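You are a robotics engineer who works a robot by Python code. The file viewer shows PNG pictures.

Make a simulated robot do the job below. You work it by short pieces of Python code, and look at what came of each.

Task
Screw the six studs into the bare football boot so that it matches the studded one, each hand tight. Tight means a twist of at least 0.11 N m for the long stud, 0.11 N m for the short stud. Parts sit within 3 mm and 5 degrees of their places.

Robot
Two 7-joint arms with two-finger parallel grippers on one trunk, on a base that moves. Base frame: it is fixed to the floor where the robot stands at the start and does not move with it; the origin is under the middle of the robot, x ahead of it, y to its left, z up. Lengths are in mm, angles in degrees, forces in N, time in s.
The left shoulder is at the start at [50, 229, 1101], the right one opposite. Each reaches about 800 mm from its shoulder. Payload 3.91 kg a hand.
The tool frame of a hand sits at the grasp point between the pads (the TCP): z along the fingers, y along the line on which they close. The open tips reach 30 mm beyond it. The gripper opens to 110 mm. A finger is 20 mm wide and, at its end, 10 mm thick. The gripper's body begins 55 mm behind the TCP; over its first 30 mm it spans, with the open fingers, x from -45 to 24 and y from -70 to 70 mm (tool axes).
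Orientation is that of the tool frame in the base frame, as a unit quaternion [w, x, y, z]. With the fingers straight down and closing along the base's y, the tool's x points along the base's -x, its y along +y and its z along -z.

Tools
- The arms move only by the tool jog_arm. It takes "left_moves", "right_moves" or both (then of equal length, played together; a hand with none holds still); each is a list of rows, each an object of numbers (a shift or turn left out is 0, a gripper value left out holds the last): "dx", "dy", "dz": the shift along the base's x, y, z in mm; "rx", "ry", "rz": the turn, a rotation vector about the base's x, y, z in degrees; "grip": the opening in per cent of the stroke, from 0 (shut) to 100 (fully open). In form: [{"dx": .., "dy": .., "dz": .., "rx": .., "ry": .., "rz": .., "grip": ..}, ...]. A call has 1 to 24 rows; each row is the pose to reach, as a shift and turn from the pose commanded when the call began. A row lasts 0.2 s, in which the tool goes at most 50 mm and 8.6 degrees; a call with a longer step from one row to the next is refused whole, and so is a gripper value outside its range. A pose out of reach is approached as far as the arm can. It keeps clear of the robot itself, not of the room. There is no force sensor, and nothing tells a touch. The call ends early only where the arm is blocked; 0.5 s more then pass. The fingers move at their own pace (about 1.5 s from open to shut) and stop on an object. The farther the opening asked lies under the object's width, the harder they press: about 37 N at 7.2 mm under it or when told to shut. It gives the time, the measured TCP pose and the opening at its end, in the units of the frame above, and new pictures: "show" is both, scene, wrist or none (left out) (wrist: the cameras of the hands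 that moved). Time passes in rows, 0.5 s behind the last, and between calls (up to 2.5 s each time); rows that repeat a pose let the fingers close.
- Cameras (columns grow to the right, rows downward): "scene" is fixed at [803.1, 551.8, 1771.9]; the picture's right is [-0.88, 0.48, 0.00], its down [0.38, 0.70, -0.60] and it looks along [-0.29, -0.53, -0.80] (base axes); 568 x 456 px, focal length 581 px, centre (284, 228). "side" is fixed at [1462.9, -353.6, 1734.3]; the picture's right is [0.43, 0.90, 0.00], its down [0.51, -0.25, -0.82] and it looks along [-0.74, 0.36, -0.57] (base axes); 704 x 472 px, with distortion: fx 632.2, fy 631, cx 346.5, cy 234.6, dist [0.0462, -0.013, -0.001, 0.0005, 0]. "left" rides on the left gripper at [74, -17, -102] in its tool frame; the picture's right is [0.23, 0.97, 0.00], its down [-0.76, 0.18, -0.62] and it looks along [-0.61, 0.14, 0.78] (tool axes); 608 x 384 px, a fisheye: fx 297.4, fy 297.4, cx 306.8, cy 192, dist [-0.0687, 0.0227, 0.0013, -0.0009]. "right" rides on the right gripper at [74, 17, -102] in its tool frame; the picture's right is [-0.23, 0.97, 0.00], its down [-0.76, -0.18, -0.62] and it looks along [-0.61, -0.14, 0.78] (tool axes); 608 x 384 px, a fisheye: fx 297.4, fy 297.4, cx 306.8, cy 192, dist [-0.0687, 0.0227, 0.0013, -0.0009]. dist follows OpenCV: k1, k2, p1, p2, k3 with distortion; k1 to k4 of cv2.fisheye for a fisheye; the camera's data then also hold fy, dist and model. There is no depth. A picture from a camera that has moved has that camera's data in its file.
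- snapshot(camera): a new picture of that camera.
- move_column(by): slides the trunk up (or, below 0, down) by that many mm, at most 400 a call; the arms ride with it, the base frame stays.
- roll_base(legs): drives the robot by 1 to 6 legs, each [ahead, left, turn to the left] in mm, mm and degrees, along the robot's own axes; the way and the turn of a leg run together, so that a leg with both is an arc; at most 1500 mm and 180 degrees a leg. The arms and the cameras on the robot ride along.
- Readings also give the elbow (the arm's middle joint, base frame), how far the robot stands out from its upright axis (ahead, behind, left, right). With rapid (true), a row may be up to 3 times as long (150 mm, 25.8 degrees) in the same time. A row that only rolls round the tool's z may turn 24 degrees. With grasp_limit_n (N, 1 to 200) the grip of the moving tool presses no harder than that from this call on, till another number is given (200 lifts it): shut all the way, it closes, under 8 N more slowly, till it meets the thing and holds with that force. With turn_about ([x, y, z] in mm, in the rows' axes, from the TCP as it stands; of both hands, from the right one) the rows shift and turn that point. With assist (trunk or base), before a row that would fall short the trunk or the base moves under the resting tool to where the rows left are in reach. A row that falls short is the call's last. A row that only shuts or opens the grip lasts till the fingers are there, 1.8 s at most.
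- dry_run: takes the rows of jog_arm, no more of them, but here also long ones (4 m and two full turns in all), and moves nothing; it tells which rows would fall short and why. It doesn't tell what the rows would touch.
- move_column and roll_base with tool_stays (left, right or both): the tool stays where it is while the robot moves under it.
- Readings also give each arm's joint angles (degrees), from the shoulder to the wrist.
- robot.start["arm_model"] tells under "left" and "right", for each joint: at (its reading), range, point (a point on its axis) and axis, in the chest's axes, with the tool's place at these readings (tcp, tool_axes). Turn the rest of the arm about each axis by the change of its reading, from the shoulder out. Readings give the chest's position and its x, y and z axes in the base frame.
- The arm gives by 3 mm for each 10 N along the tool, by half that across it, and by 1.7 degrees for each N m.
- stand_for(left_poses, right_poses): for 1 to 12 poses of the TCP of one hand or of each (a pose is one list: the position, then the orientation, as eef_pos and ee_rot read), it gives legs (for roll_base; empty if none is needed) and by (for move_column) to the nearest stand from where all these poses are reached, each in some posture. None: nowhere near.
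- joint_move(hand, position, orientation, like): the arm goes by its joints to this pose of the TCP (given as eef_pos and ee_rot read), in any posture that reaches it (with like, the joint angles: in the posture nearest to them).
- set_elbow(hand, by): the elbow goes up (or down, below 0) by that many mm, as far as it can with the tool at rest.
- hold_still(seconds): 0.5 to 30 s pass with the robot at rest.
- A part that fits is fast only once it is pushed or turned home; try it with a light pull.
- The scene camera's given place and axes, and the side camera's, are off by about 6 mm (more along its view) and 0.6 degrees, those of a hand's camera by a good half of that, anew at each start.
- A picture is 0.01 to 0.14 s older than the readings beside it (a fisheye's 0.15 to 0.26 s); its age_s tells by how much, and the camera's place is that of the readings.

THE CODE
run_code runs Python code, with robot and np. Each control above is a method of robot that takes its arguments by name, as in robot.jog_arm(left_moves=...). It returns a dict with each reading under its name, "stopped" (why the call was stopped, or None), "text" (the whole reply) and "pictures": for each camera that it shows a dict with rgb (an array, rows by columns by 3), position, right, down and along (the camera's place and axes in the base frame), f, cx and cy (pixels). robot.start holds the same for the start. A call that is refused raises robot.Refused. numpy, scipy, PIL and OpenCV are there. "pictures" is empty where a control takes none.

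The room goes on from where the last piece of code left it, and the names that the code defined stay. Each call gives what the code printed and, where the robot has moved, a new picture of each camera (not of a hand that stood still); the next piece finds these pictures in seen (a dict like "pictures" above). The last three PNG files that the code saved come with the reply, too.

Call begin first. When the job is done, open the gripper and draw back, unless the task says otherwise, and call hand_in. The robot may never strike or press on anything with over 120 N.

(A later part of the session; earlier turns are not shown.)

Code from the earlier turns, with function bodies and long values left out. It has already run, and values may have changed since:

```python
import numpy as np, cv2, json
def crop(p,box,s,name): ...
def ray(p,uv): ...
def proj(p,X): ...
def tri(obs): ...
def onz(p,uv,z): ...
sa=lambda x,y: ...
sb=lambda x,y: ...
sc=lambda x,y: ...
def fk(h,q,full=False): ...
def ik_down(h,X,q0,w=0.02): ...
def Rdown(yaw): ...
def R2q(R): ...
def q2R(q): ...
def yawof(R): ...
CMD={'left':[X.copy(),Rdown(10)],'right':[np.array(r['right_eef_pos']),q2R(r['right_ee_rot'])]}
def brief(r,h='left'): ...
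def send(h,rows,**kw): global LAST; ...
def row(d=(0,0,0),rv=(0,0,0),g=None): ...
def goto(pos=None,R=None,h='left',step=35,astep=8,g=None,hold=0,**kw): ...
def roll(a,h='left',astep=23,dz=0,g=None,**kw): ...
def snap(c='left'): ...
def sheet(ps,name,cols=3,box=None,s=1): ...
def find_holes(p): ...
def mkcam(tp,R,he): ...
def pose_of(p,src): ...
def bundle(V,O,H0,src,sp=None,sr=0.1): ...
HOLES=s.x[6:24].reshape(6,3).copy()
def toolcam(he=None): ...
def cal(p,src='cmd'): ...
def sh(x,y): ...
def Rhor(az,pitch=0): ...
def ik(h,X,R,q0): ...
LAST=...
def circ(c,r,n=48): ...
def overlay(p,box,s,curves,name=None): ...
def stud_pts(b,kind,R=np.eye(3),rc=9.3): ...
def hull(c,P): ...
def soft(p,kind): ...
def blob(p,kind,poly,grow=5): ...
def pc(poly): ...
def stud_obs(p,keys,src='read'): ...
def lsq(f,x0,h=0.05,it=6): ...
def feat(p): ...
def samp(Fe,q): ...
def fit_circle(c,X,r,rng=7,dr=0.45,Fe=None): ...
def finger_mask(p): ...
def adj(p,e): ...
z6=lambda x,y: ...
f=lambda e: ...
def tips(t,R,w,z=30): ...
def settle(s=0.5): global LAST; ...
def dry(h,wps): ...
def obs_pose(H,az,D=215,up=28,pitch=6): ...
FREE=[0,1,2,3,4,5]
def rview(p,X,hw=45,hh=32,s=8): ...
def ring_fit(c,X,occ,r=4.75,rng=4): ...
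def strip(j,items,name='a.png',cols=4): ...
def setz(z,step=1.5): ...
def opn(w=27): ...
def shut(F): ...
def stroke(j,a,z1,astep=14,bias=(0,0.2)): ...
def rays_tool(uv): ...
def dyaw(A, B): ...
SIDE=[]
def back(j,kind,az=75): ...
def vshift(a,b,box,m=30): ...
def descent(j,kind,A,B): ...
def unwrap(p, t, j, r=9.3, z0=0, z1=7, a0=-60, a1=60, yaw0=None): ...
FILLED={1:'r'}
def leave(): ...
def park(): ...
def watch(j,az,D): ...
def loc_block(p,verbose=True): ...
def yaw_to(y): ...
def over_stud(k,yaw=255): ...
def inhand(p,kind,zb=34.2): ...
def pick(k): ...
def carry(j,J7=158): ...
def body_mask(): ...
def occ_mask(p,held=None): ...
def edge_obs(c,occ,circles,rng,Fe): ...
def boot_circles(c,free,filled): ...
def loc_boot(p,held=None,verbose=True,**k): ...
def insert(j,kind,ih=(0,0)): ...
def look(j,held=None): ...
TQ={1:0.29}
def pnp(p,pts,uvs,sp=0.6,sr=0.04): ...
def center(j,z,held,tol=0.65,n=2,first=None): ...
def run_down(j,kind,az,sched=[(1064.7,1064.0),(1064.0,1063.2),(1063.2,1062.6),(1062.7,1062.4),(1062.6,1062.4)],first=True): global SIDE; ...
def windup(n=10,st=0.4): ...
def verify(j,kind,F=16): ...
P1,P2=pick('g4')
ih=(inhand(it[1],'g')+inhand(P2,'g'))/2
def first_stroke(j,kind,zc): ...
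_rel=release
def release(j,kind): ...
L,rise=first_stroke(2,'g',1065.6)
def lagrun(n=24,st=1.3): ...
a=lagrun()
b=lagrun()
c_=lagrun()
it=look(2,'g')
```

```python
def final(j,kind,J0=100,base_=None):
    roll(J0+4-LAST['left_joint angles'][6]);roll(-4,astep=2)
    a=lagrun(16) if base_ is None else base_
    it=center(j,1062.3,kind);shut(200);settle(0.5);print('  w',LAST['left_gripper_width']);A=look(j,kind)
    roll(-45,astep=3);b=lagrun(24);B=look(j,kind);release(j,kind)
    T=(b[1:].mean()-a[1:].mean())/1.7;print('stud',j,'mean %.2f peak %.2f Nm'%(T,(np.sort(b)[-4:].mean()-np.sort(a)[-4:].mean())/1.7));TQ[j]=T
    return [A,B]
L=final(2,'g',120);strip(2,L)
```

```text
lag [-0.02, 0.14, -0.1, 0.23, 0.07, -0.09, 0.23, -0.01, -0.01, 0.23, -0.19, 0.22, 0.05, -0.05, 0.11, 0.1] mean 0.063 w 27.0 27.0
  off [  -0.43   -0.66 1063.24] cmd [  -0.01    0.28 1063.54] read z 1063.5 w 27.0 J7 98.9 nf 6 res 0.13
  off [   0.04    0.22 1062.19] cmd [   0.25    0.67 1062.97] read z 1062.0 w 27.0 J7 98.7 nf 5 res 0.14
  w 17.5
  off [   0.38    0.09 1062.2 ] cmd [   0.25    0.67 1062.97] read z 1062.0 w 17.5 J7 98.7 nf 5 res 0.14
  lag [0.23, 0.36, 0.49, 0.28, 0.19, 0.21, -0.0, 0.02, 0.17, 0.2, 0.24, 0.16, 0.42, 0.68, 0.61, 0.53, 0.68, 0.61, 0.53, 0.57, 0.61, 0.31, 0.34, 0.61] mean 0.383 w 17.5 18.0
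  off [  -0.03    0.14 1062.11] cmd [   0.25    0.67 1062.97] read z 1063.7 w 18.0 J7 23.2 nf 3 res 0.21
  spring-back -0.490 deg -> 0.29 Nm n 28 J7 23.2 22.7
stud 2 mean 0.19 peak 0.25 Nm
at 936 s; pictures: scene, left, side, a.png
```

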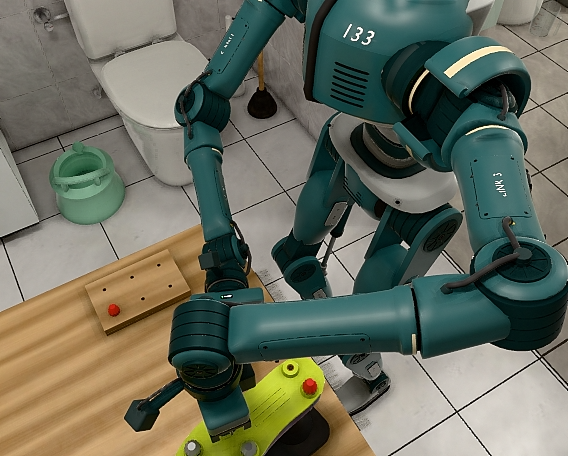

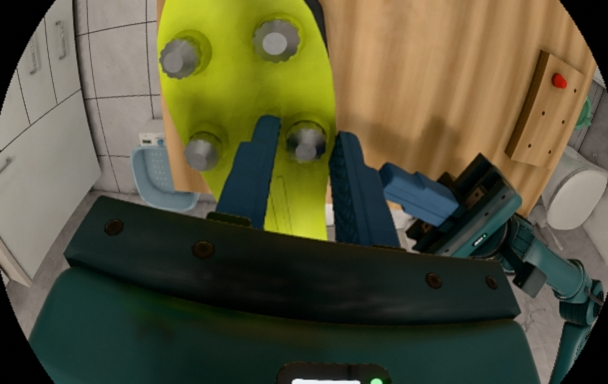

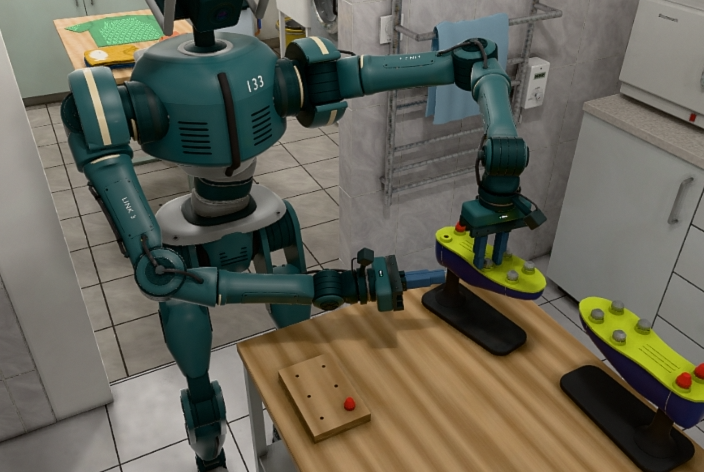

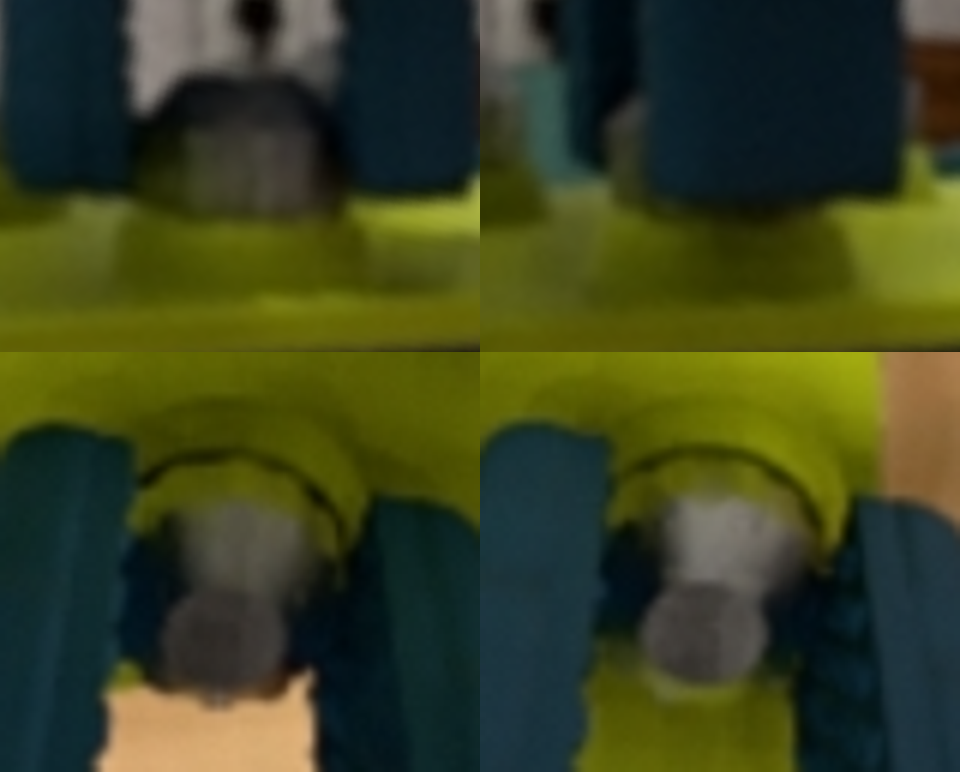

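```python
FILLED[2]='g';FREE.remove(2)
def onto(j,kind,J0=120):
    leave();r=goto(np.r_[HOLES[j][:2],1115],g=28/1.103);roll(J0+8-LAST['left_joint angles'][6]);r=goto(np.r_[HOLES[j][:2],1084],step=10,hold=1)
    it=look(j);assert np.linalg.norm(it[0][:2]-HOLES[j][:2])<2.5
    goto(CMD['left'][0]+np.r_[(HOLES[j][:2]-it[0][:2])*0.5,0]+[0,0,1066-1084],step=4,hold=1);it=look(j,kind);assert np.linalg.norm(it[0][:2]-HOLES[j][:2])<2.5
    goto(np.r_[HOLES[j][:2]+[0,0.2],1062.8],step=1.5,hold=1)
L=[]
for j in(4,5,3):
    onto(j,'g');L+=final(j,'g',120)[1:]
sheet([x[1] for x in L],'a.png',3,(258,95,358,185),6)
```

```text
off [   0.27   -0.91 1083.86] cmd [   0.    0. 1084.] read z 1084.2 w 27.3 J7 128.0 nf 6 res 0.15
  off [  -0.45   -0.51 1064.87] cmd [  -0.13    0.45 1066.  ] read z 1065.7 w 27.3 J7 128.3 nf 5 res 0.13
  lag [-0.05, 0.2, 0.03, -0.05, 0.28, -0.04, 0.04, 0.21, 0.05, 0.06, 0.14, -0.02, -0.01, 0.23, -0.1, 0.31] mean 0.089 w 27.3 27.3
  off [   0.35    0.11 1062.13] cmd [   0.     0.2 1062.8] read z 1062.9 w 27.3 J7 99.4 nf 5 res 0.16
  w 17.6
  off [   0.74    0.1  1062.46] cmd [   0.     0.2 1062.8] read z 1063.0 w 17.6 J7 98.9 nf 5 res 0.16
  lag [0.54, 0.64, 0.13, 0.16, 0.01, 0.37, 0.25, 0.02, 0.27, 0.4, 0.19, 0.44, 0.34, 0.61, 0.63, 0.89, 0.57, 0.6, 0.75, 0.67, 0.7, 0.62, 0.54, 0.47] mean 0.447 w 17.5 18.2
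  off [  -0.3    -0.67 1062.08] cmd [   0.     0.2 1062.8] read z 1064.3 w 18.0 J7 24.5 nf 2 res 0.25
  spring-back -0.508 deg -> 0.30 Nm n 33 J7 24.5 24.0
stud 4 mean 0.21 peak 0.29 Nm
  off [   0.05    0.21 1084.08] cmd [   0.    0. 1084.] read z 1084.6 w 27.1 J7 127.3 nf 6 res 0.14
  off [   0.77   -0.3  1065.34] cmd [  -0.02   -0.11 1066.  ] read z 1066.2 w 27.1 J7 127.4 nf 5 res 0.16
  lag [0.29, -0.04, 0.11, 0.11, 0.1, 0.18, -0.06, 0.02, 0.19, 0.03, -0.13, 0.2, 0.04, 0.2, -0.12, -0.03] mean 0.053 w 27.1 27.1
  off [  -0.03    0.27 1062.02] cmd [   0.     0.2 1062.8] read z 1063.4 w 27.1 J7 99.5 nf 2 res 0.13
  w 17.7
  off [   0.32   -0.2  1061.61] cmd [   0.     0.2 1062.8] read z 1062.2 w 17.7 J7 99.5 nf 2 res 0.15
  lag [0.53, 0.6, 0.56, 0.05, 0.51, 0.25, 0.25, -0.01, 0.23, 0.12, 0.36, 0.47, 0.6, 0.84, 0.61, 0.63, 0.65, 0.69, 0.35, 0.5, 0.65, 0.44, 0.59, 0.63] mean 0.460 w 17.5 18.1
  off [   1.31    0.65 1063.26] cmd [   0.     0.2 1062.8] read z 1064.0 w 18.0 J7 24.3 nf 2 res 0.30
  spring-back -0.483 deg -> 0.28 Nm n 33 J7 24.3 23.8
stud 5 mean 0.24 peak 0.29 Nm
  off [  -0.15   -0.95 1084.58] cmd [   0.    0. 1084.] read z 1084.0 w 26.9 J7 127.8 nf 5 res 0.17
  off [  -0.34    0.09 1066.69] cmd [   0.07    0.47 1066.  ] read z 1066.0 w 26.9 J7 127.5 nf 4 res 0.13
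  lag [0.07, -0.01, 0.07, 0.23, -0.01, -0.0, 0.0, 0.09, 0.33, -0.07, 0.09, 0.18, 0.1, 0.18, 0.01, 0.09] mean 0.085 w 26.9 26.9
  off [   0.59   -0.5  1061.3 ] cmd [   0.     0.2 1062.8] read z 1062.9 w 26.9 J7 99.5 nf 3 res 0.11
  off [   0.47   -0.29 1062.59] cmd [  -0.35    0.5  1063.4 ] read z 1063.9 w 26.9 J7 99.5 nf 3 res 0.09
  w 17.5
  off [   0.19   -0.99 1062.57] cmd [  -0.35    0.5  1063.4 ] read z 1063.7 w 17.5 J7 99.6 nf 3 res 0.08
  lag [0.52, 0.51, 0.26, 0.28, 0.16, 0.27, 0.04, -0.06, 0.08, 0.21, 0.23, 0.25, 0.4, 0.41, 0.68, 0.47, 0.73, 0.43, 0.58, 0.5, 0.54, 0.57, 0.38, 0.31] mean 0.357 w 17.4 18.0
  off [  -0.93   -0.17 1062.64] cmd [  -0.35    0.5  1063.4 ] read z 1064.3 w 17.9 J7 23.8 nf 3 res 0.10
  spring-back -0.501 deg -> 0.29 Nm n 34 J7 23.8 23.2
stud 3 mean 0.16 peak 0.24 Nm
at 1060 s; pictures: scene, left, side, a.png
```

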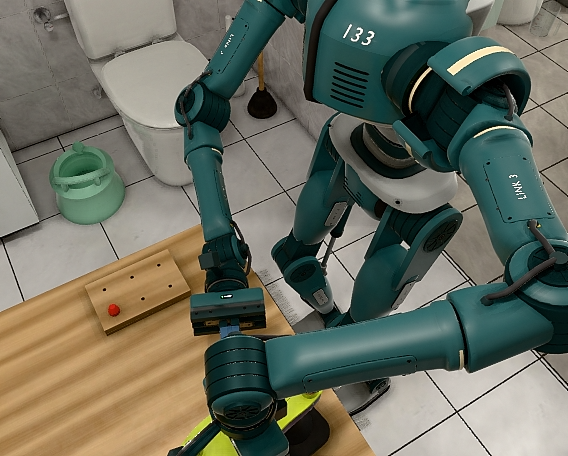

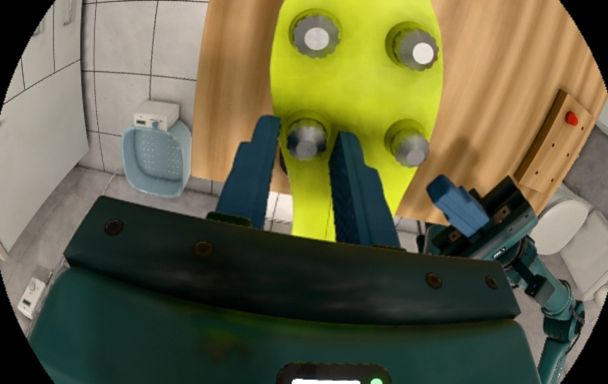

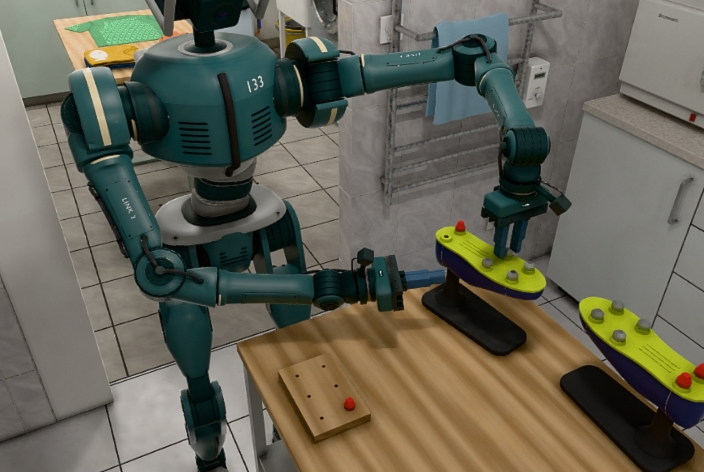

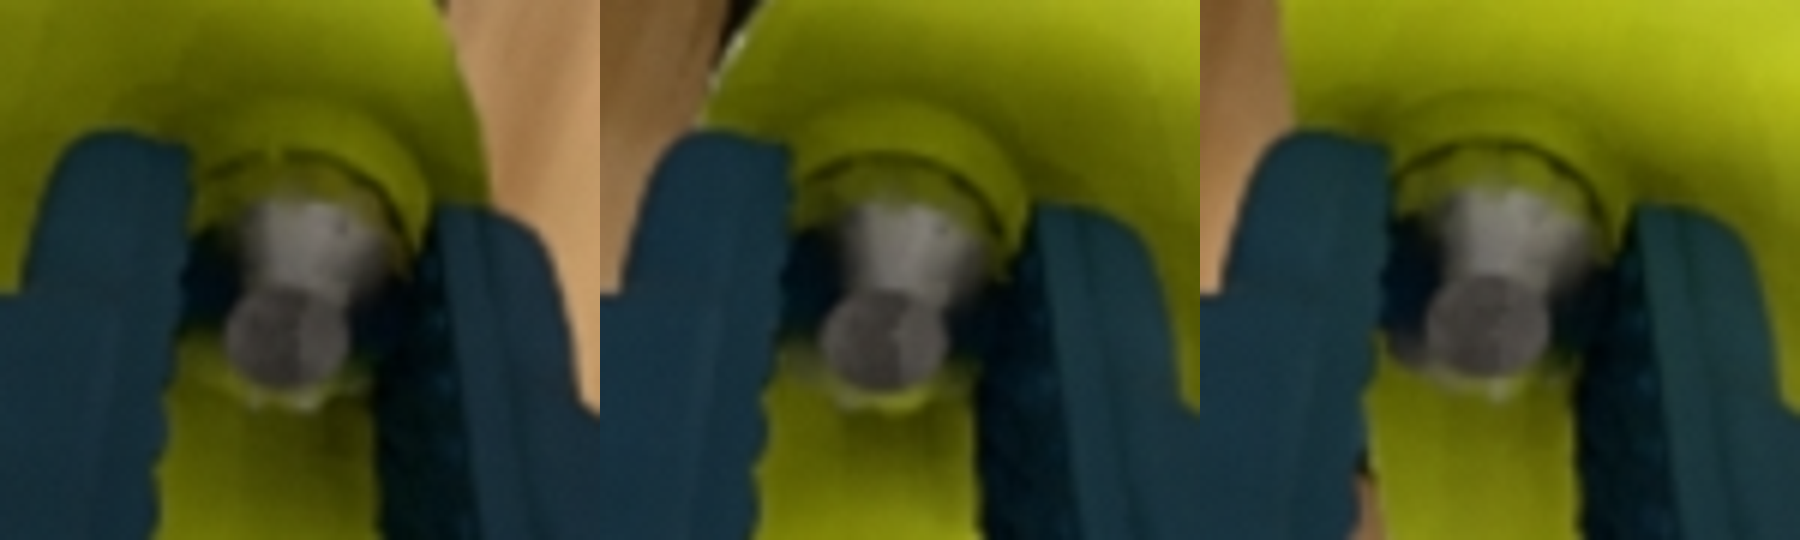

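```python
goto(np.r_[HOLES[3][:2]+[0,0.2],1063.0],hold=1)
roll(50);roll(54.5-LAST['left_joint angles'][6],astep=3);print(LAST['left_joint angles'][6]);OPEN=lagrun(24)
```

```text
54.6
  lag [0.11, -0.23, 0.23, -0.13, -0.0, 0.24, 0.01, -0.1, 0.16, -0.06, 0.2, -0.01, 0.01, 0.16, -0.05, -0.13, 0.14, -0.06, 0.09, 0.01, -0.07, 0.09, -0.11, 0.16] mean 0.024 w 27.4 27.4
at 1076 s; pictures: scene, side
```

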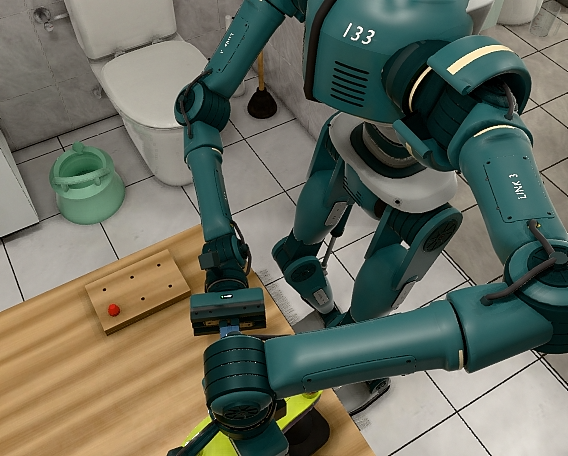

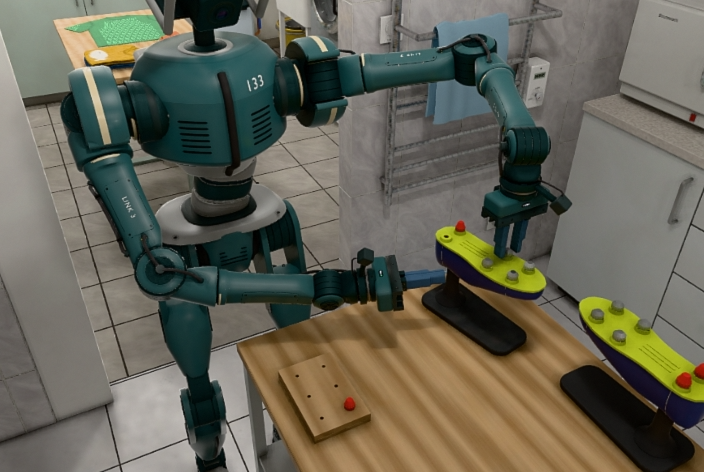

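```python
onto(1,'r');L=final(1,'r',120,base_=OPEN)
leave();park()
t,p=over_stud('r2');X=inhand(p,'r',t[2]-878);brief(LAST);sheet([L[0][1],L[1][1],p],'a.png',3,(258,95,358,185),6)
```

```text
off [   0.32   -1.77 1082.97] cmd [   0.    0. 1084.] read z 1083.9 w 27.4 J7 127.3 nf 6 res 0.18
  off [  -0.01   -1.2  1065.55] cmd [  -0.16    0.88 1066.  ] read z 1066.1 w 27.4 J7 127.4 nf 6 res 0.15
  off [   0.11   -1.13 1062.1 ] cmd [   0.     0.2 1062.8] read z 1063.5 w 27.4 J7 120.0 nf 6 res 0.16
  off [  -0.13   -0.49 1062.97] cmd [  -0.06    0.88 1062.92] read z 1063.6 w 27.4 J7 119.9 nf 6 res 0.14
  w 17.5
  off [   0.36   -0.4  1063.14] cmd [  -0.06    0.88 1062.92] read z 1063.6 w 17.5 J7 119.8 nf 6 res 0.15
  lag [0.72, 0.47, 0.53, 0.64, 0.13, 0.23, 0.48, 0.47, 0.46, 0.71, 0.59, 0.94, 0.71, 0.6, 0.98, 0.75, 0.43, 0.69, 0.48, 0.86, 0.43, 0.8, 0.61, 0.87] mean 0.602 w 17.5 18.3
  off [  -0.18   -0.68 1062.09] cmd [  -0.06    0.88 1062.92] read z 1063.9 w 17.9 J7 44.7 nf 2 res 0.19
  spring-back -0.497 deg -> 0.29 Nm n 38 J7 44.6 43.7
stud 1 mean 0.34 peak 0.41 Nm
  block loc [817.14 -35.62 937.1 ] rot [-0.01 -0.   -0.  ] maxres 0.32 ['g2', 'g3', 'g4', 'r2'] cmd [816.61 -36.39 935.  ]
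  block loc [816.52 -37.29 916.97] rot [-0.01  0.01  0.  ] maxres 0.31 ['g2', 'g3', 'g4', 'r2'] cmd [816.08 -37.16 915.9 ]
  block loc [816.45 -37.13 912.34] rot [0.   0.01 0.  ] maxres 0.22 ['g2', 'g3', 'r2'] cmd [816.17 -36.26 910.83]
  block loc [816.26 -35.55 911.57] rot [-0.    0.02  0.02] maxres 0.19 ['g2', 'g3', 'r2'] cmd [816.28 -35.74 910.52]
  block loc [817.01 -36.28 911.46] rot [-0.    0.02  0.02] maxres 0.17 ['g2', 'g3', 'r2'] cmd [816.52 -36.32 910.76]
  in hand [-0.4  -0.32 15.86] score 0.39 w 33.9
t 1130.2 left [816.7, -35.5, 909.1] yaw -105.11 z-axis [ 0.05 -0.25] w 33.9 J [85.5, 3.2, -116.4, 51.1, -76.0, 66.4, 120.9] stopped None
at 1130 s; pictures: scene, right, left, side, a.png
```

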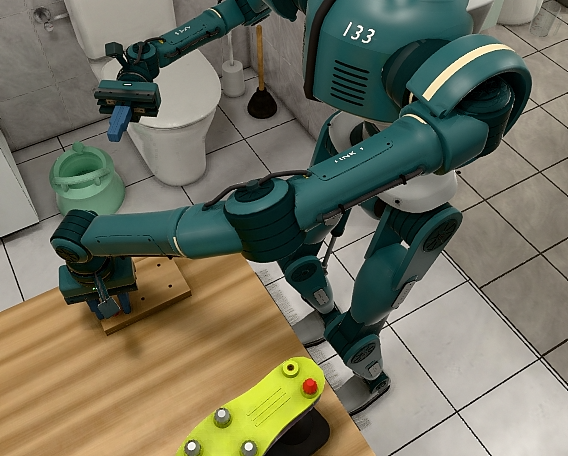

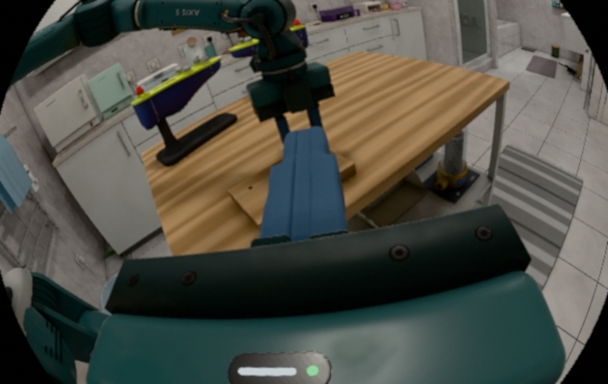

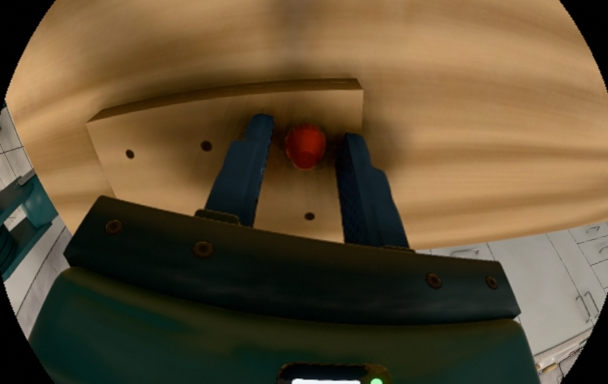

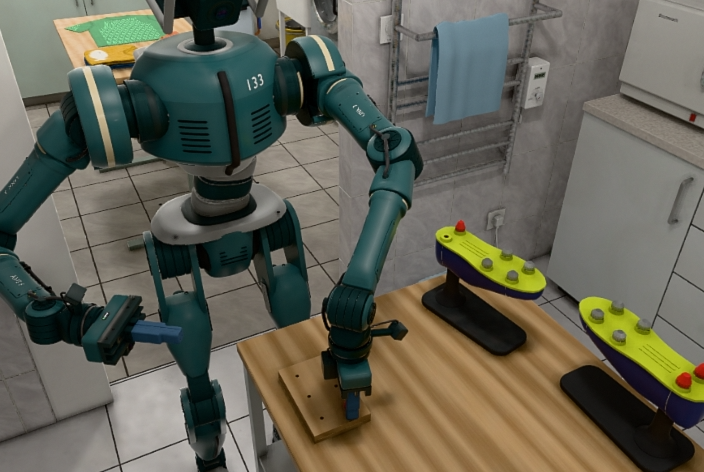

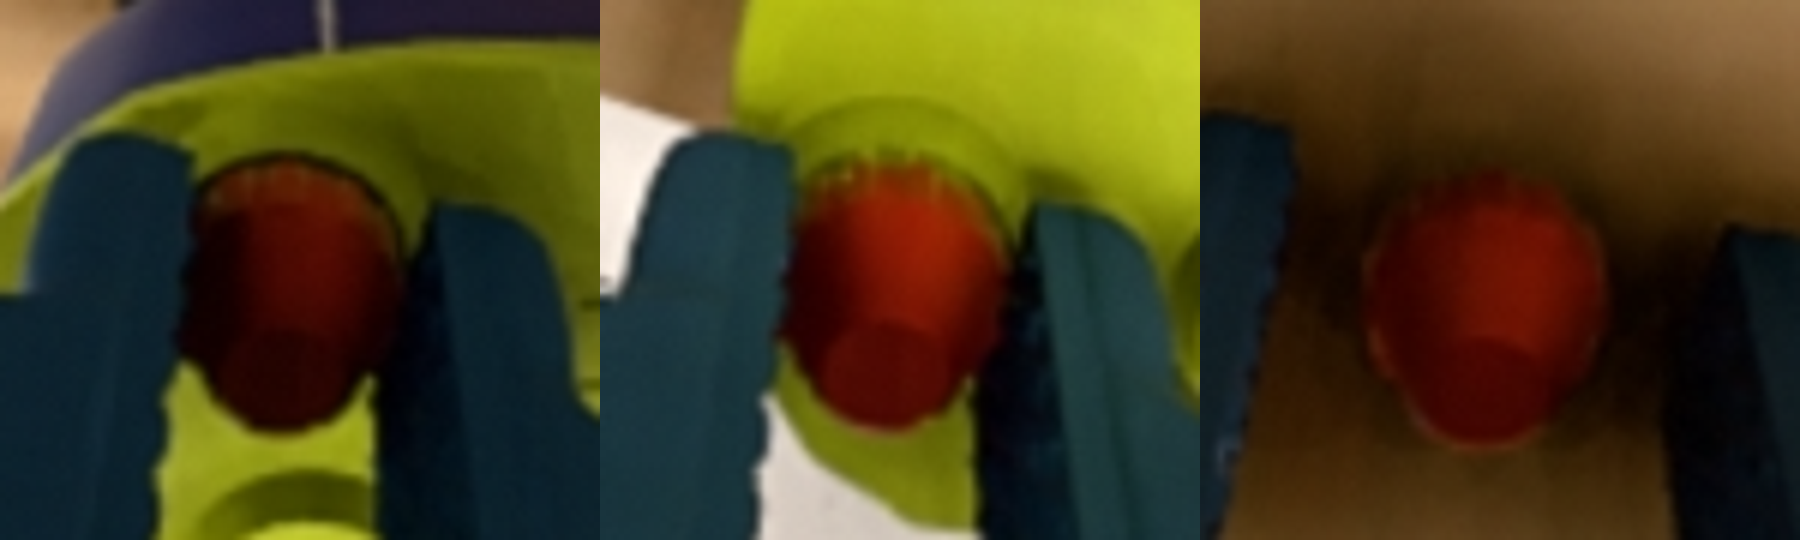

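```python
def opn(w=26): return send('left',[row(g=w/1.103)])
P1,P2=pick('r2');carry(0);watch(0,75,205)
it=look(0,'r');ih=(inhand(it[1],'r',33.6)+inhand(P2,'r',33.6))/2
goto(CMD['left'][0]+np.r_[HOLES[0][:2],1073]-it[0],step=4,hold=1)
L=insert(0,'r',np.clip(ih[:2],-0.4,0.4));strip(0,L[-4:]);sheet([P1,P2,it[1]],'b.png',3,(265,100,355,190),5)
```

```text
in hand [-1.    0.19 16.6 ] score 0.35 w 17.8
  in hand [-1.2   0.05 16.6 ] score 0.42 w 17.8
t 1141.8 left [635.9, 260.5, 1086.1] yaw -62.93 z-axis [ 0.1  -0.06] w 17.8 J [123.0, 72.7, -122.4, 116.8, -81.9, 85.2, 158.1] stopped None
t 1147.8 right [594.8, 171.6, 994.5] yaw 76.75 z-axis [14.84 55.05] w 0.0 J [35.6, 3.3, -82.8, 86.9, -105.0, -8.7, -39.3] stopped None
  elbow [482.8, -303.5, 996.9]
  off [   1.32   -0.41 1083.96] cmd [   0.    0. 1085.] read z 1086.0 w 17.8 J7 158.1 nf 6 res 0.15
  in hand [-0.61 -0.27 16.  ] score 0.53 w 17.8
  in hand [-0.72 -0.02 16.  ] score 0.41 w 17.8
  off [  -0.87   -0.35 1073.22] cmd [  -1.32    0.41 1074.04] read z 1075.3 w 17.8 J7 158.4 nf 5 res 0.13
  off [  -0.32    0.6  1069.55] cmd [  -0.75    0.95 1070.52] read z 1070.0 w 17.8 J7 158.3 nf 5 res 0.12
  off [  -0.8    -0.25 1068.52] cmd [  -0.65    0.88 1069.12] read z 1069.5 w 17.8 J7 158.5 nf 5 res 0.15
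  off [  -0.67   -0.25 1066.45] cmd [  -0.35    1.15 1067.72] read z 1067.5 w 17.8 J7 158.5 nf 5 res 0.11
  off [   0.09    0.36 1065.41] cmd [  -0.35    1.15 1066.32] read z 1065.7 w 17.8 J7 158.3 nf 5 res 0.11
  off [   0.11    0.36 1064.37] cmd [  -0.35    1.15 1064.92] read z 1065.4 w 17.8 J7 158.4 nf 4 res 0.14
  off [  -0.26    0.39 1063.93] cmd [  -0.35    1.15 1063.52] read z 1063.4 w 17.8 J7 158.4 nf 4 res 0.14
at 1160 s; pictures: scene, right, left, side, a.png, b.png
```

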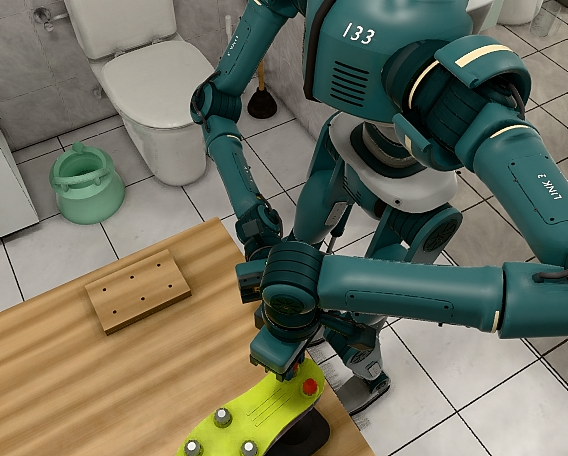

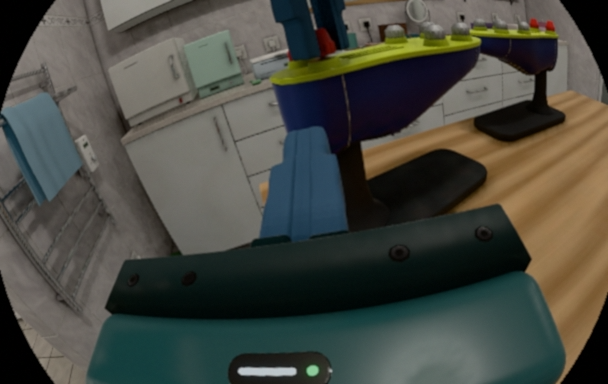

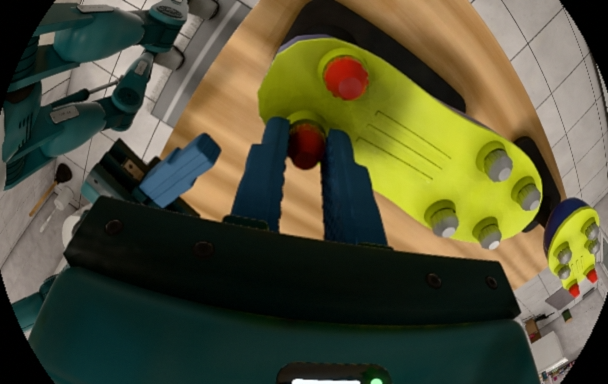

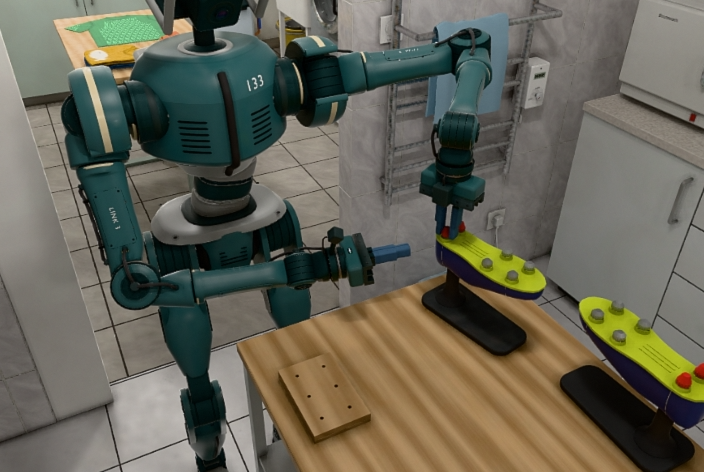

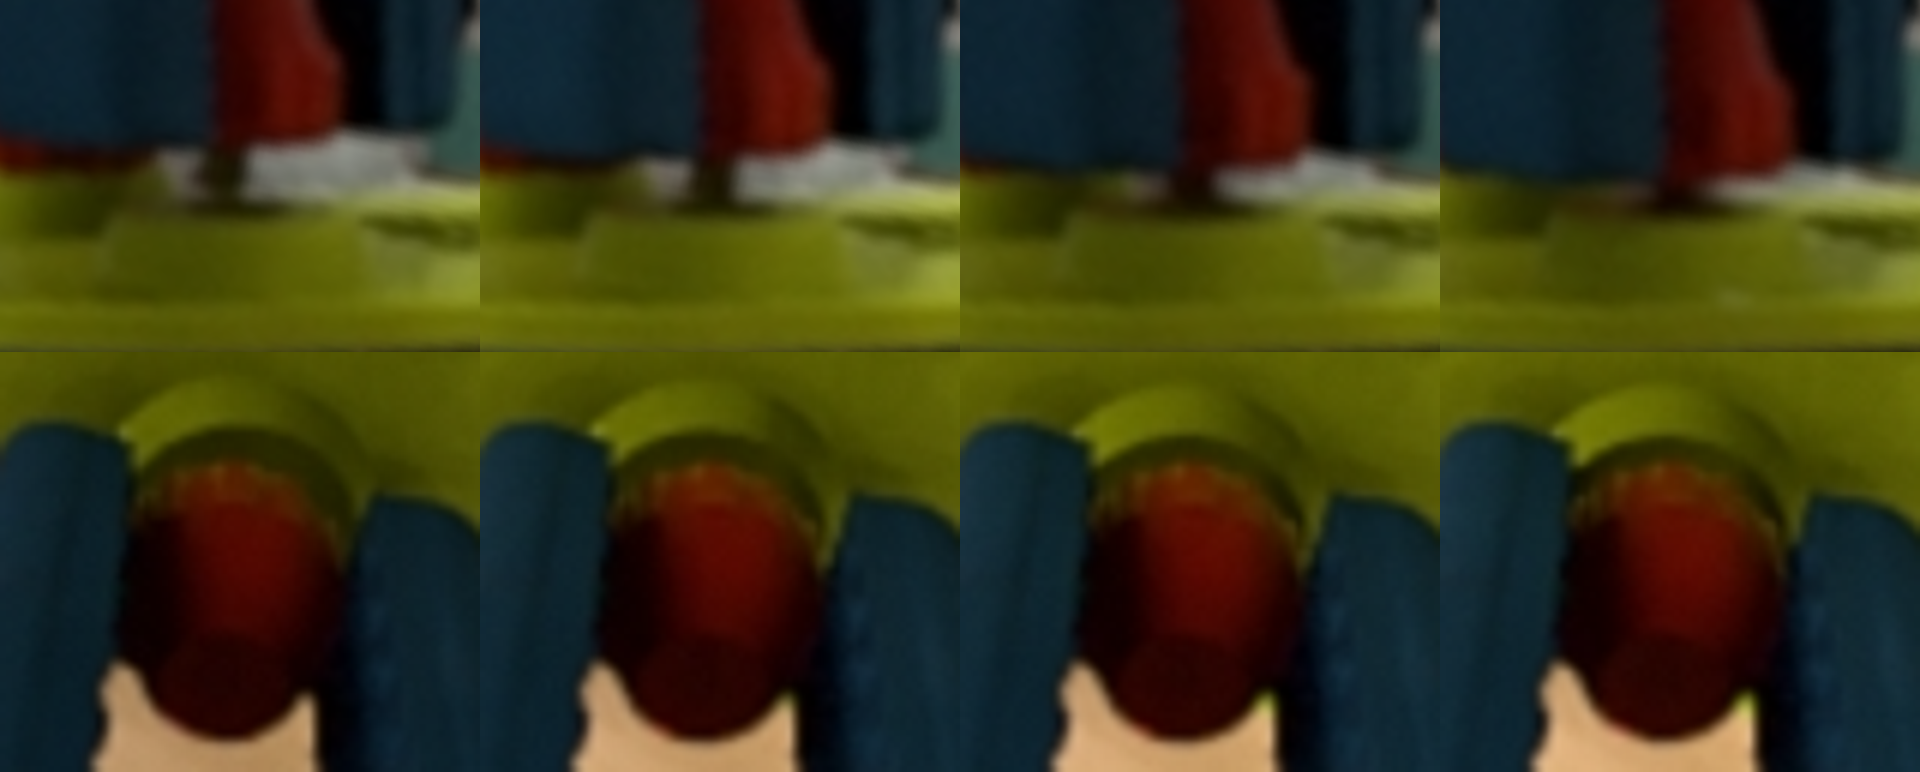

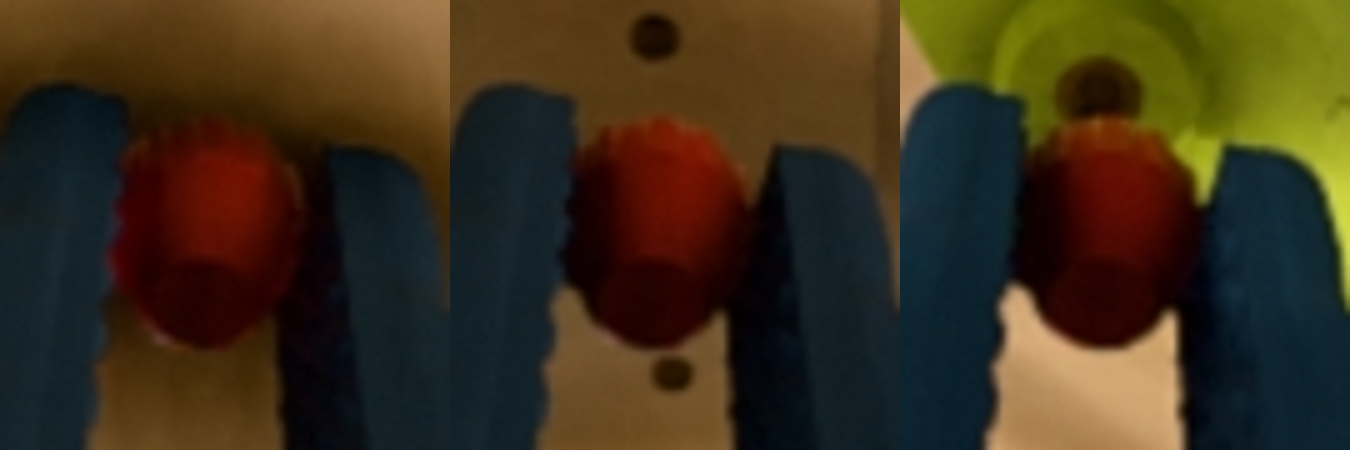

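```python
L,rise=first_stroke(0,'r',1064.4);strip(0,L)
```

```text
off [  -0.43    0.43 1064.09] cmd [  -0.35    1.15 1062.4 ] read z 1063.4 w 17.8 J7 158.4 nf 4 res 0.16
  off [  -1.09    0.25 1061.65] cmd [   0.     0.1 1062.1] read z 1063.0 w 17.8 J7 -0.2 nf 3 res 0.23
  no edges
  off [   0.01    0.37 1063.96] cmd [   0.     0.1 1061.8] read z 1063.5 w 17.8 J7 -159.4 nf 0 res 0.00
  no edges
  off [  -0.      0.36 1064.04] cmd [   0.     0.1 1067. ] read z 1063.6 w 17.8 J7 -159.1 nf 0 res 0.00
pull: rose by 0.08
at 1173 s; pictures: scene, left, side, a.png
```

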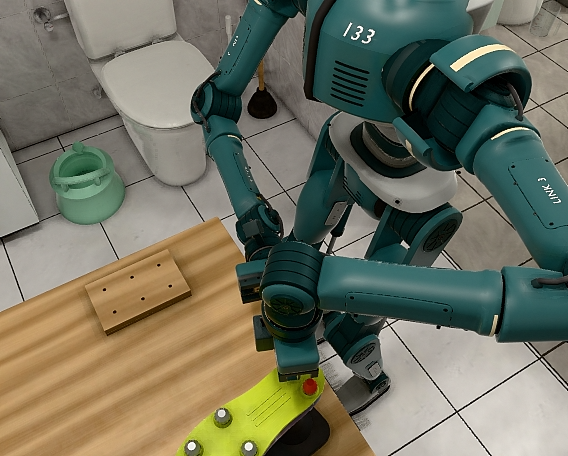

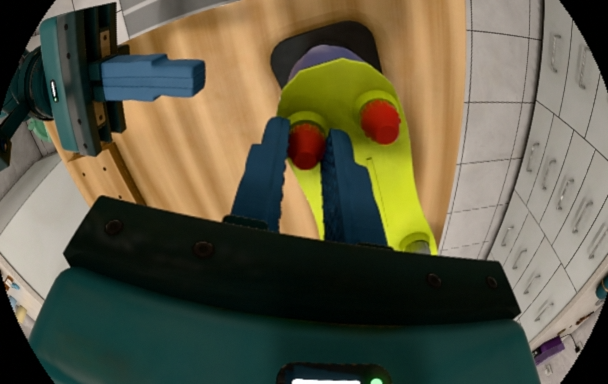

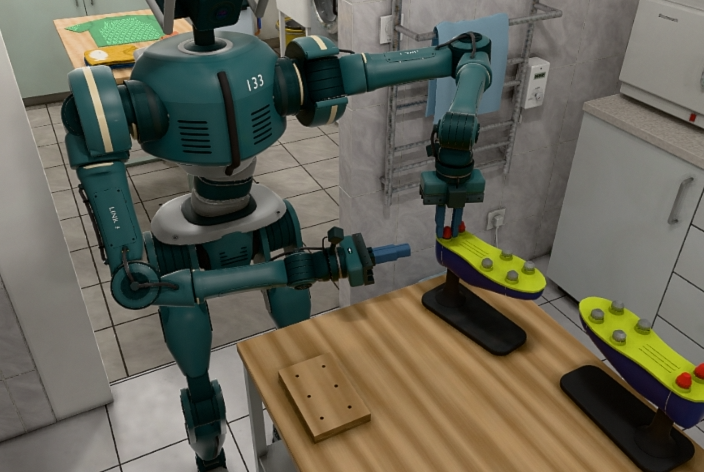

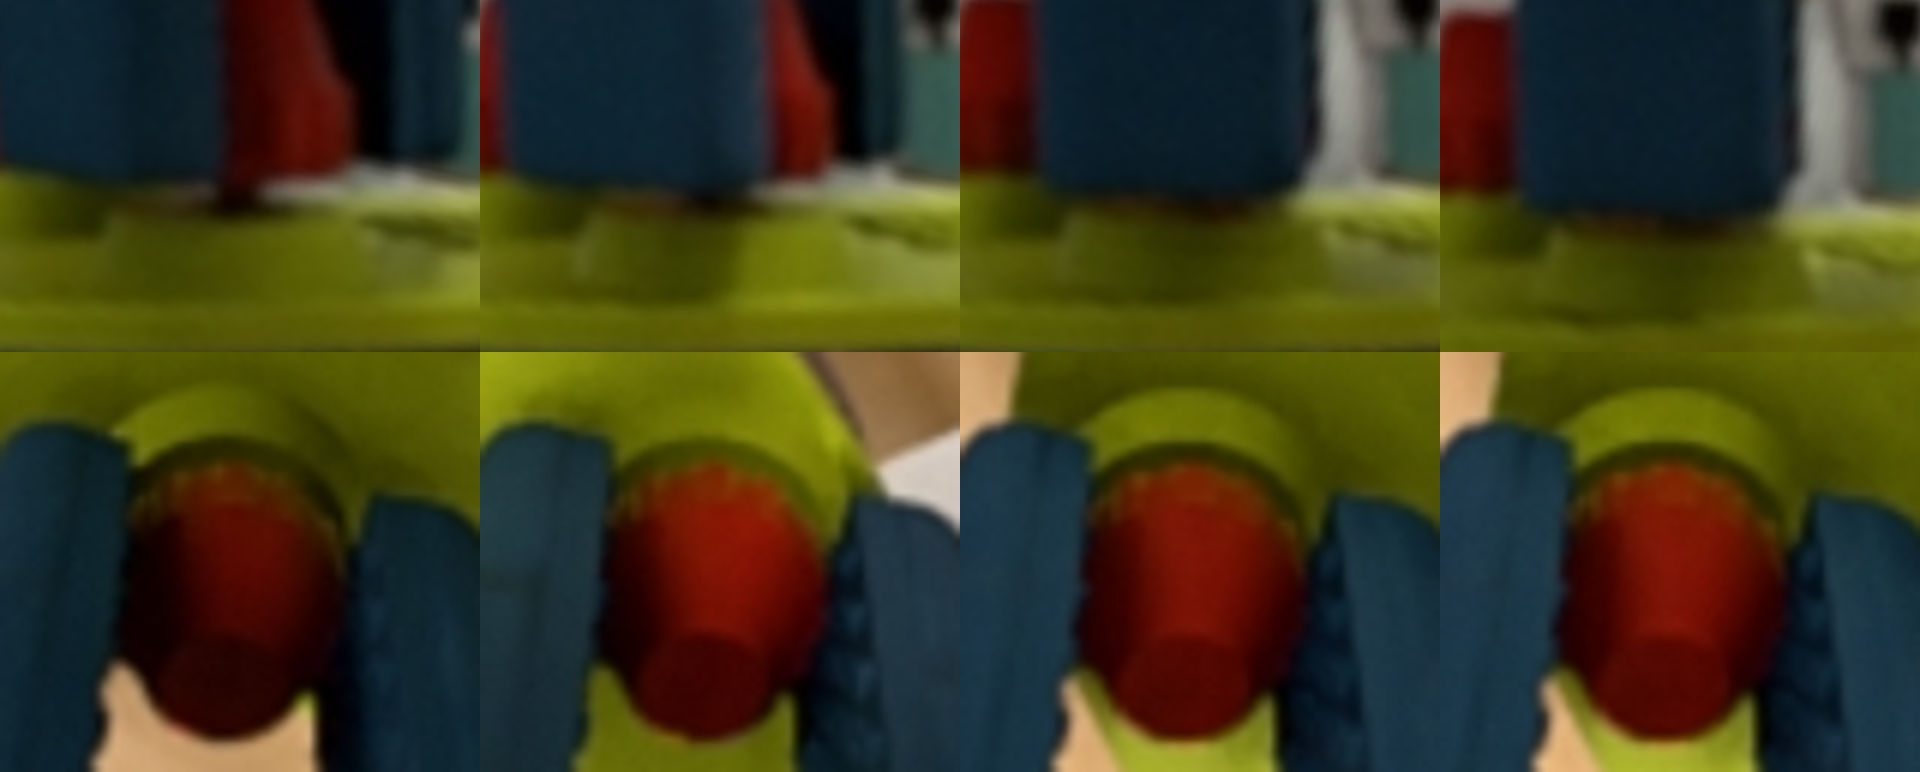

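```python
run_down(0,'r',75,sched=[(1064.2,1063.7),(1063.5,1063.0),(1063.0,1062.5),(1062.6,1062.4)])
for a,b in zip(SIDE,SIDE[1:]): print('descent',descent(0,'r',a,b)[0])
```

```text
spring-back -0.005 deg -> 0.00 Nm n 39 J7 -159.3 -159.3
  off [   0.48   -0.67 1062.44] cmd [   0.     0.1 1063.7] read z 1064.8 w 25.9 J7 158.7 nf 5 res 0.12
  off [   0.32   -0.65 1063.55] cmd [  -0.29    0.5  1064.76] read z 1064.2 w 25.9 J7 158.7 nf 5 res 0.13
  off [  -0.49   -0.17 1064.48] cmd [  -0.48    0.89 1065.15] read z 1065.9 w 25.9 J7 158.7 nf 5 res 0.15
  no edges
  off [  -0.18    1.01 1065.27] cmd [   0.     0.1 1063.7] read z 1065.3 w 18.7 J7 -160.4 nf 0 res 0.00
  spring-back 0.227 deg -> -0.13 Nm n 37 J7 -160.4 -160.1
  off [   0.1     0.2  1062.44] cmd [   0.     0.1 1063.7] read z 1064.8 w 26.0 J7 159.2 nf 4 res 0.16
  off [  -0.09    0.22 1062.62] cmd [  -0.06   -0.02 1064.33] read z 1064.9 w 26.0 J7 159.2 nf 4 res 0.16
  off [   0.31   -0.45 1063.58] cmd [  -0.01   -0.15 1064.86] read z 1064.5 w 26.0 J7 159.2 nf 5 res 0.11
  no edges
  off [   0.56    0.81 1064.07] cmd [   0.     0.1 1063. ] read z 1063.8 w 18.2 J7 -159.6 nf 0 res 0.00
  spring-back 0.206 deg -> -0.12 Nm n 42 J7 -159.6 -159.5
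  off [  -0.79    0.49 1062.92] cmd [   0.     0.1 1063. ] read z 1064.6 w 25.9 J7 159.2 nf 4 res 0.13
  off [  -0.04   -0.   1063.  ] cmd [   0.48   -0.19 1063.05] read z 1064.1 w 25.9 J7 159.2 nf 4 res 0.14
  no edges
  off [   0.47    0.38 1063.71] cmd [   0.     0.1 1062.5] read z 1063.4 w 17.9 J7 -159.9 nf 0 res 0.00
  spring-back 0.248 deg -> -0.15 Nm n 41 J7 -159.9 -159.8
  off [  -0.53    0.2  1061.85] cmd [   0.     0.1 1062.5] read z 1061.8 w 25.7 J7 158.9 nf 4 res 0.14
  off [  -0.17   -0.1  1062.41] cmd [   0.32   -0.02 1062.95] read z 1062.3 w 25.7 J7 158.9 nf 4 res 0.11
  no edges
  off [   0.07    0.33 1062.3 ] cmd [   0.     0.1 1062.4] read z 1061.8 w 18.3 J7 -159.7 nf 0 res 0.00
  spring-back -0.042 deg -> 0.02 Nm n 40 J7 -159.7 -159.6
descent 0.78
descent 1.02
descent 0.78
descent 0.3
at 1247 s; pictures: scene, left, side, b.png
```

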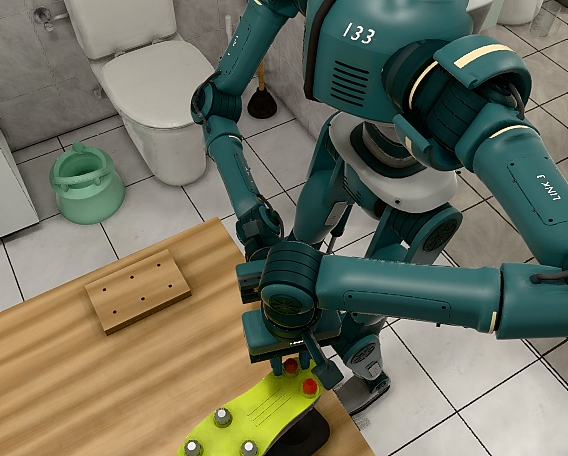

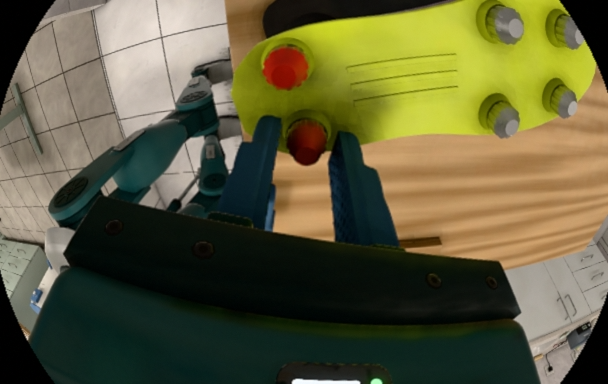

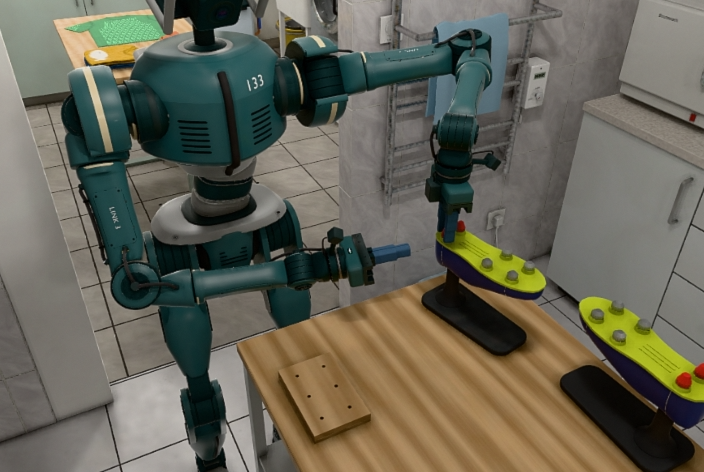

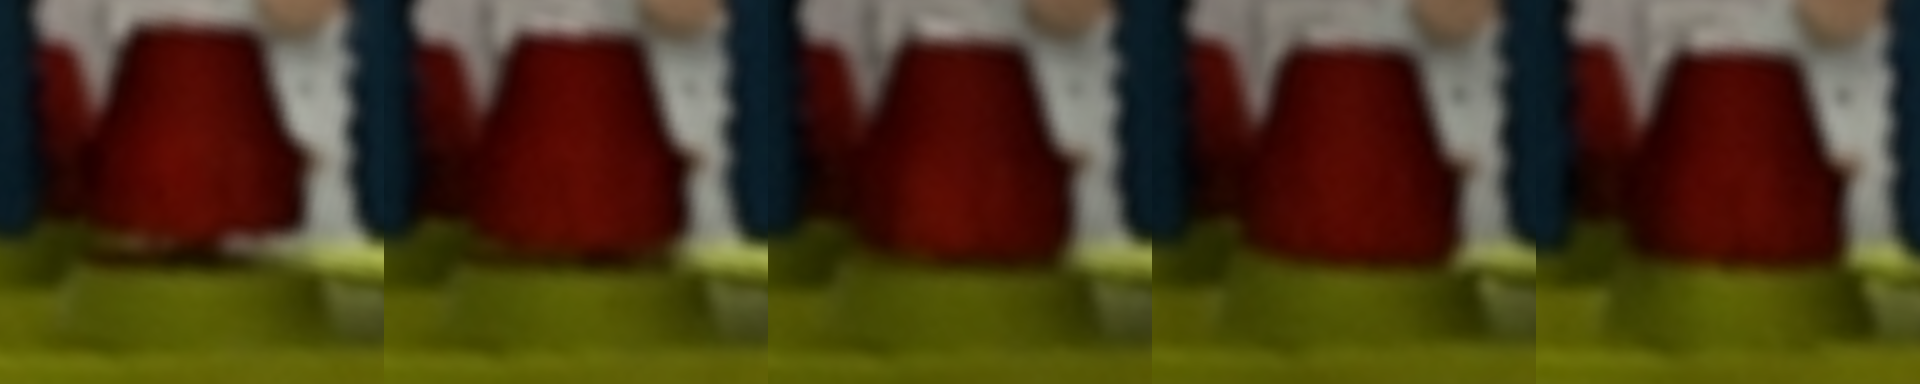

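```python
L=final(0,'r',120,base_=OPEN);strip(0,L);print(TQ)
```

```text
off [  -0.36   -2.05 1060.73] cmd [   0.     0.1 1062.4] read z 1061.5 w 26.6 J7 120.1 nf 5 res 0.12
  off [   0.25    0.36 1061.81] cmd [   0.22    1.33 1063.34] read z 1063.3 w 26.6 J7 119.7 nf 4 res 0.16
  w 17.5
  off [  -0.11    0.57 1061.85] cmd [   0.22    1.33 1063.34] read z 1063.1 w 17.5 J7 119.7 nf 4 res 0.14
  lag [0.05, 0.26, 0.26, 0.25, 0.61, 0.85, 0.62, 1.0, 0.55, 0.79, 0.58, 0.72, 0.4, 0.77, 0.34, 0.59, 0.16, 0.43, 0.46, 0.5, 0.42, 0.34, 0.27, 0.19] mean 0.494 w 17.2 17.9
  no edges
  off [  -0.25   -0.1  1063.11] cmd [   0.22    1.33 1063.34] read z 1062.9 w 17.6 J7 43.7 nf 0 res 0.00
  spring-back -0.040 deg -> 0.02 Nm n 30 J7 43.7 43.7
stud 0 mean 0.28 peak 0.38 Nm
{1: np.float64(0.3396977226868185), 3: np.float64(0.15990103143833673), 5: np.float64(0.23913600195654786), 4: np.float64(0.21060996209693478), 2: np.float64(0.18802504198400083), 0: np.float64(0.2759223516110356)}
at 1272 s; pictures: scene, left, side, a.png
```

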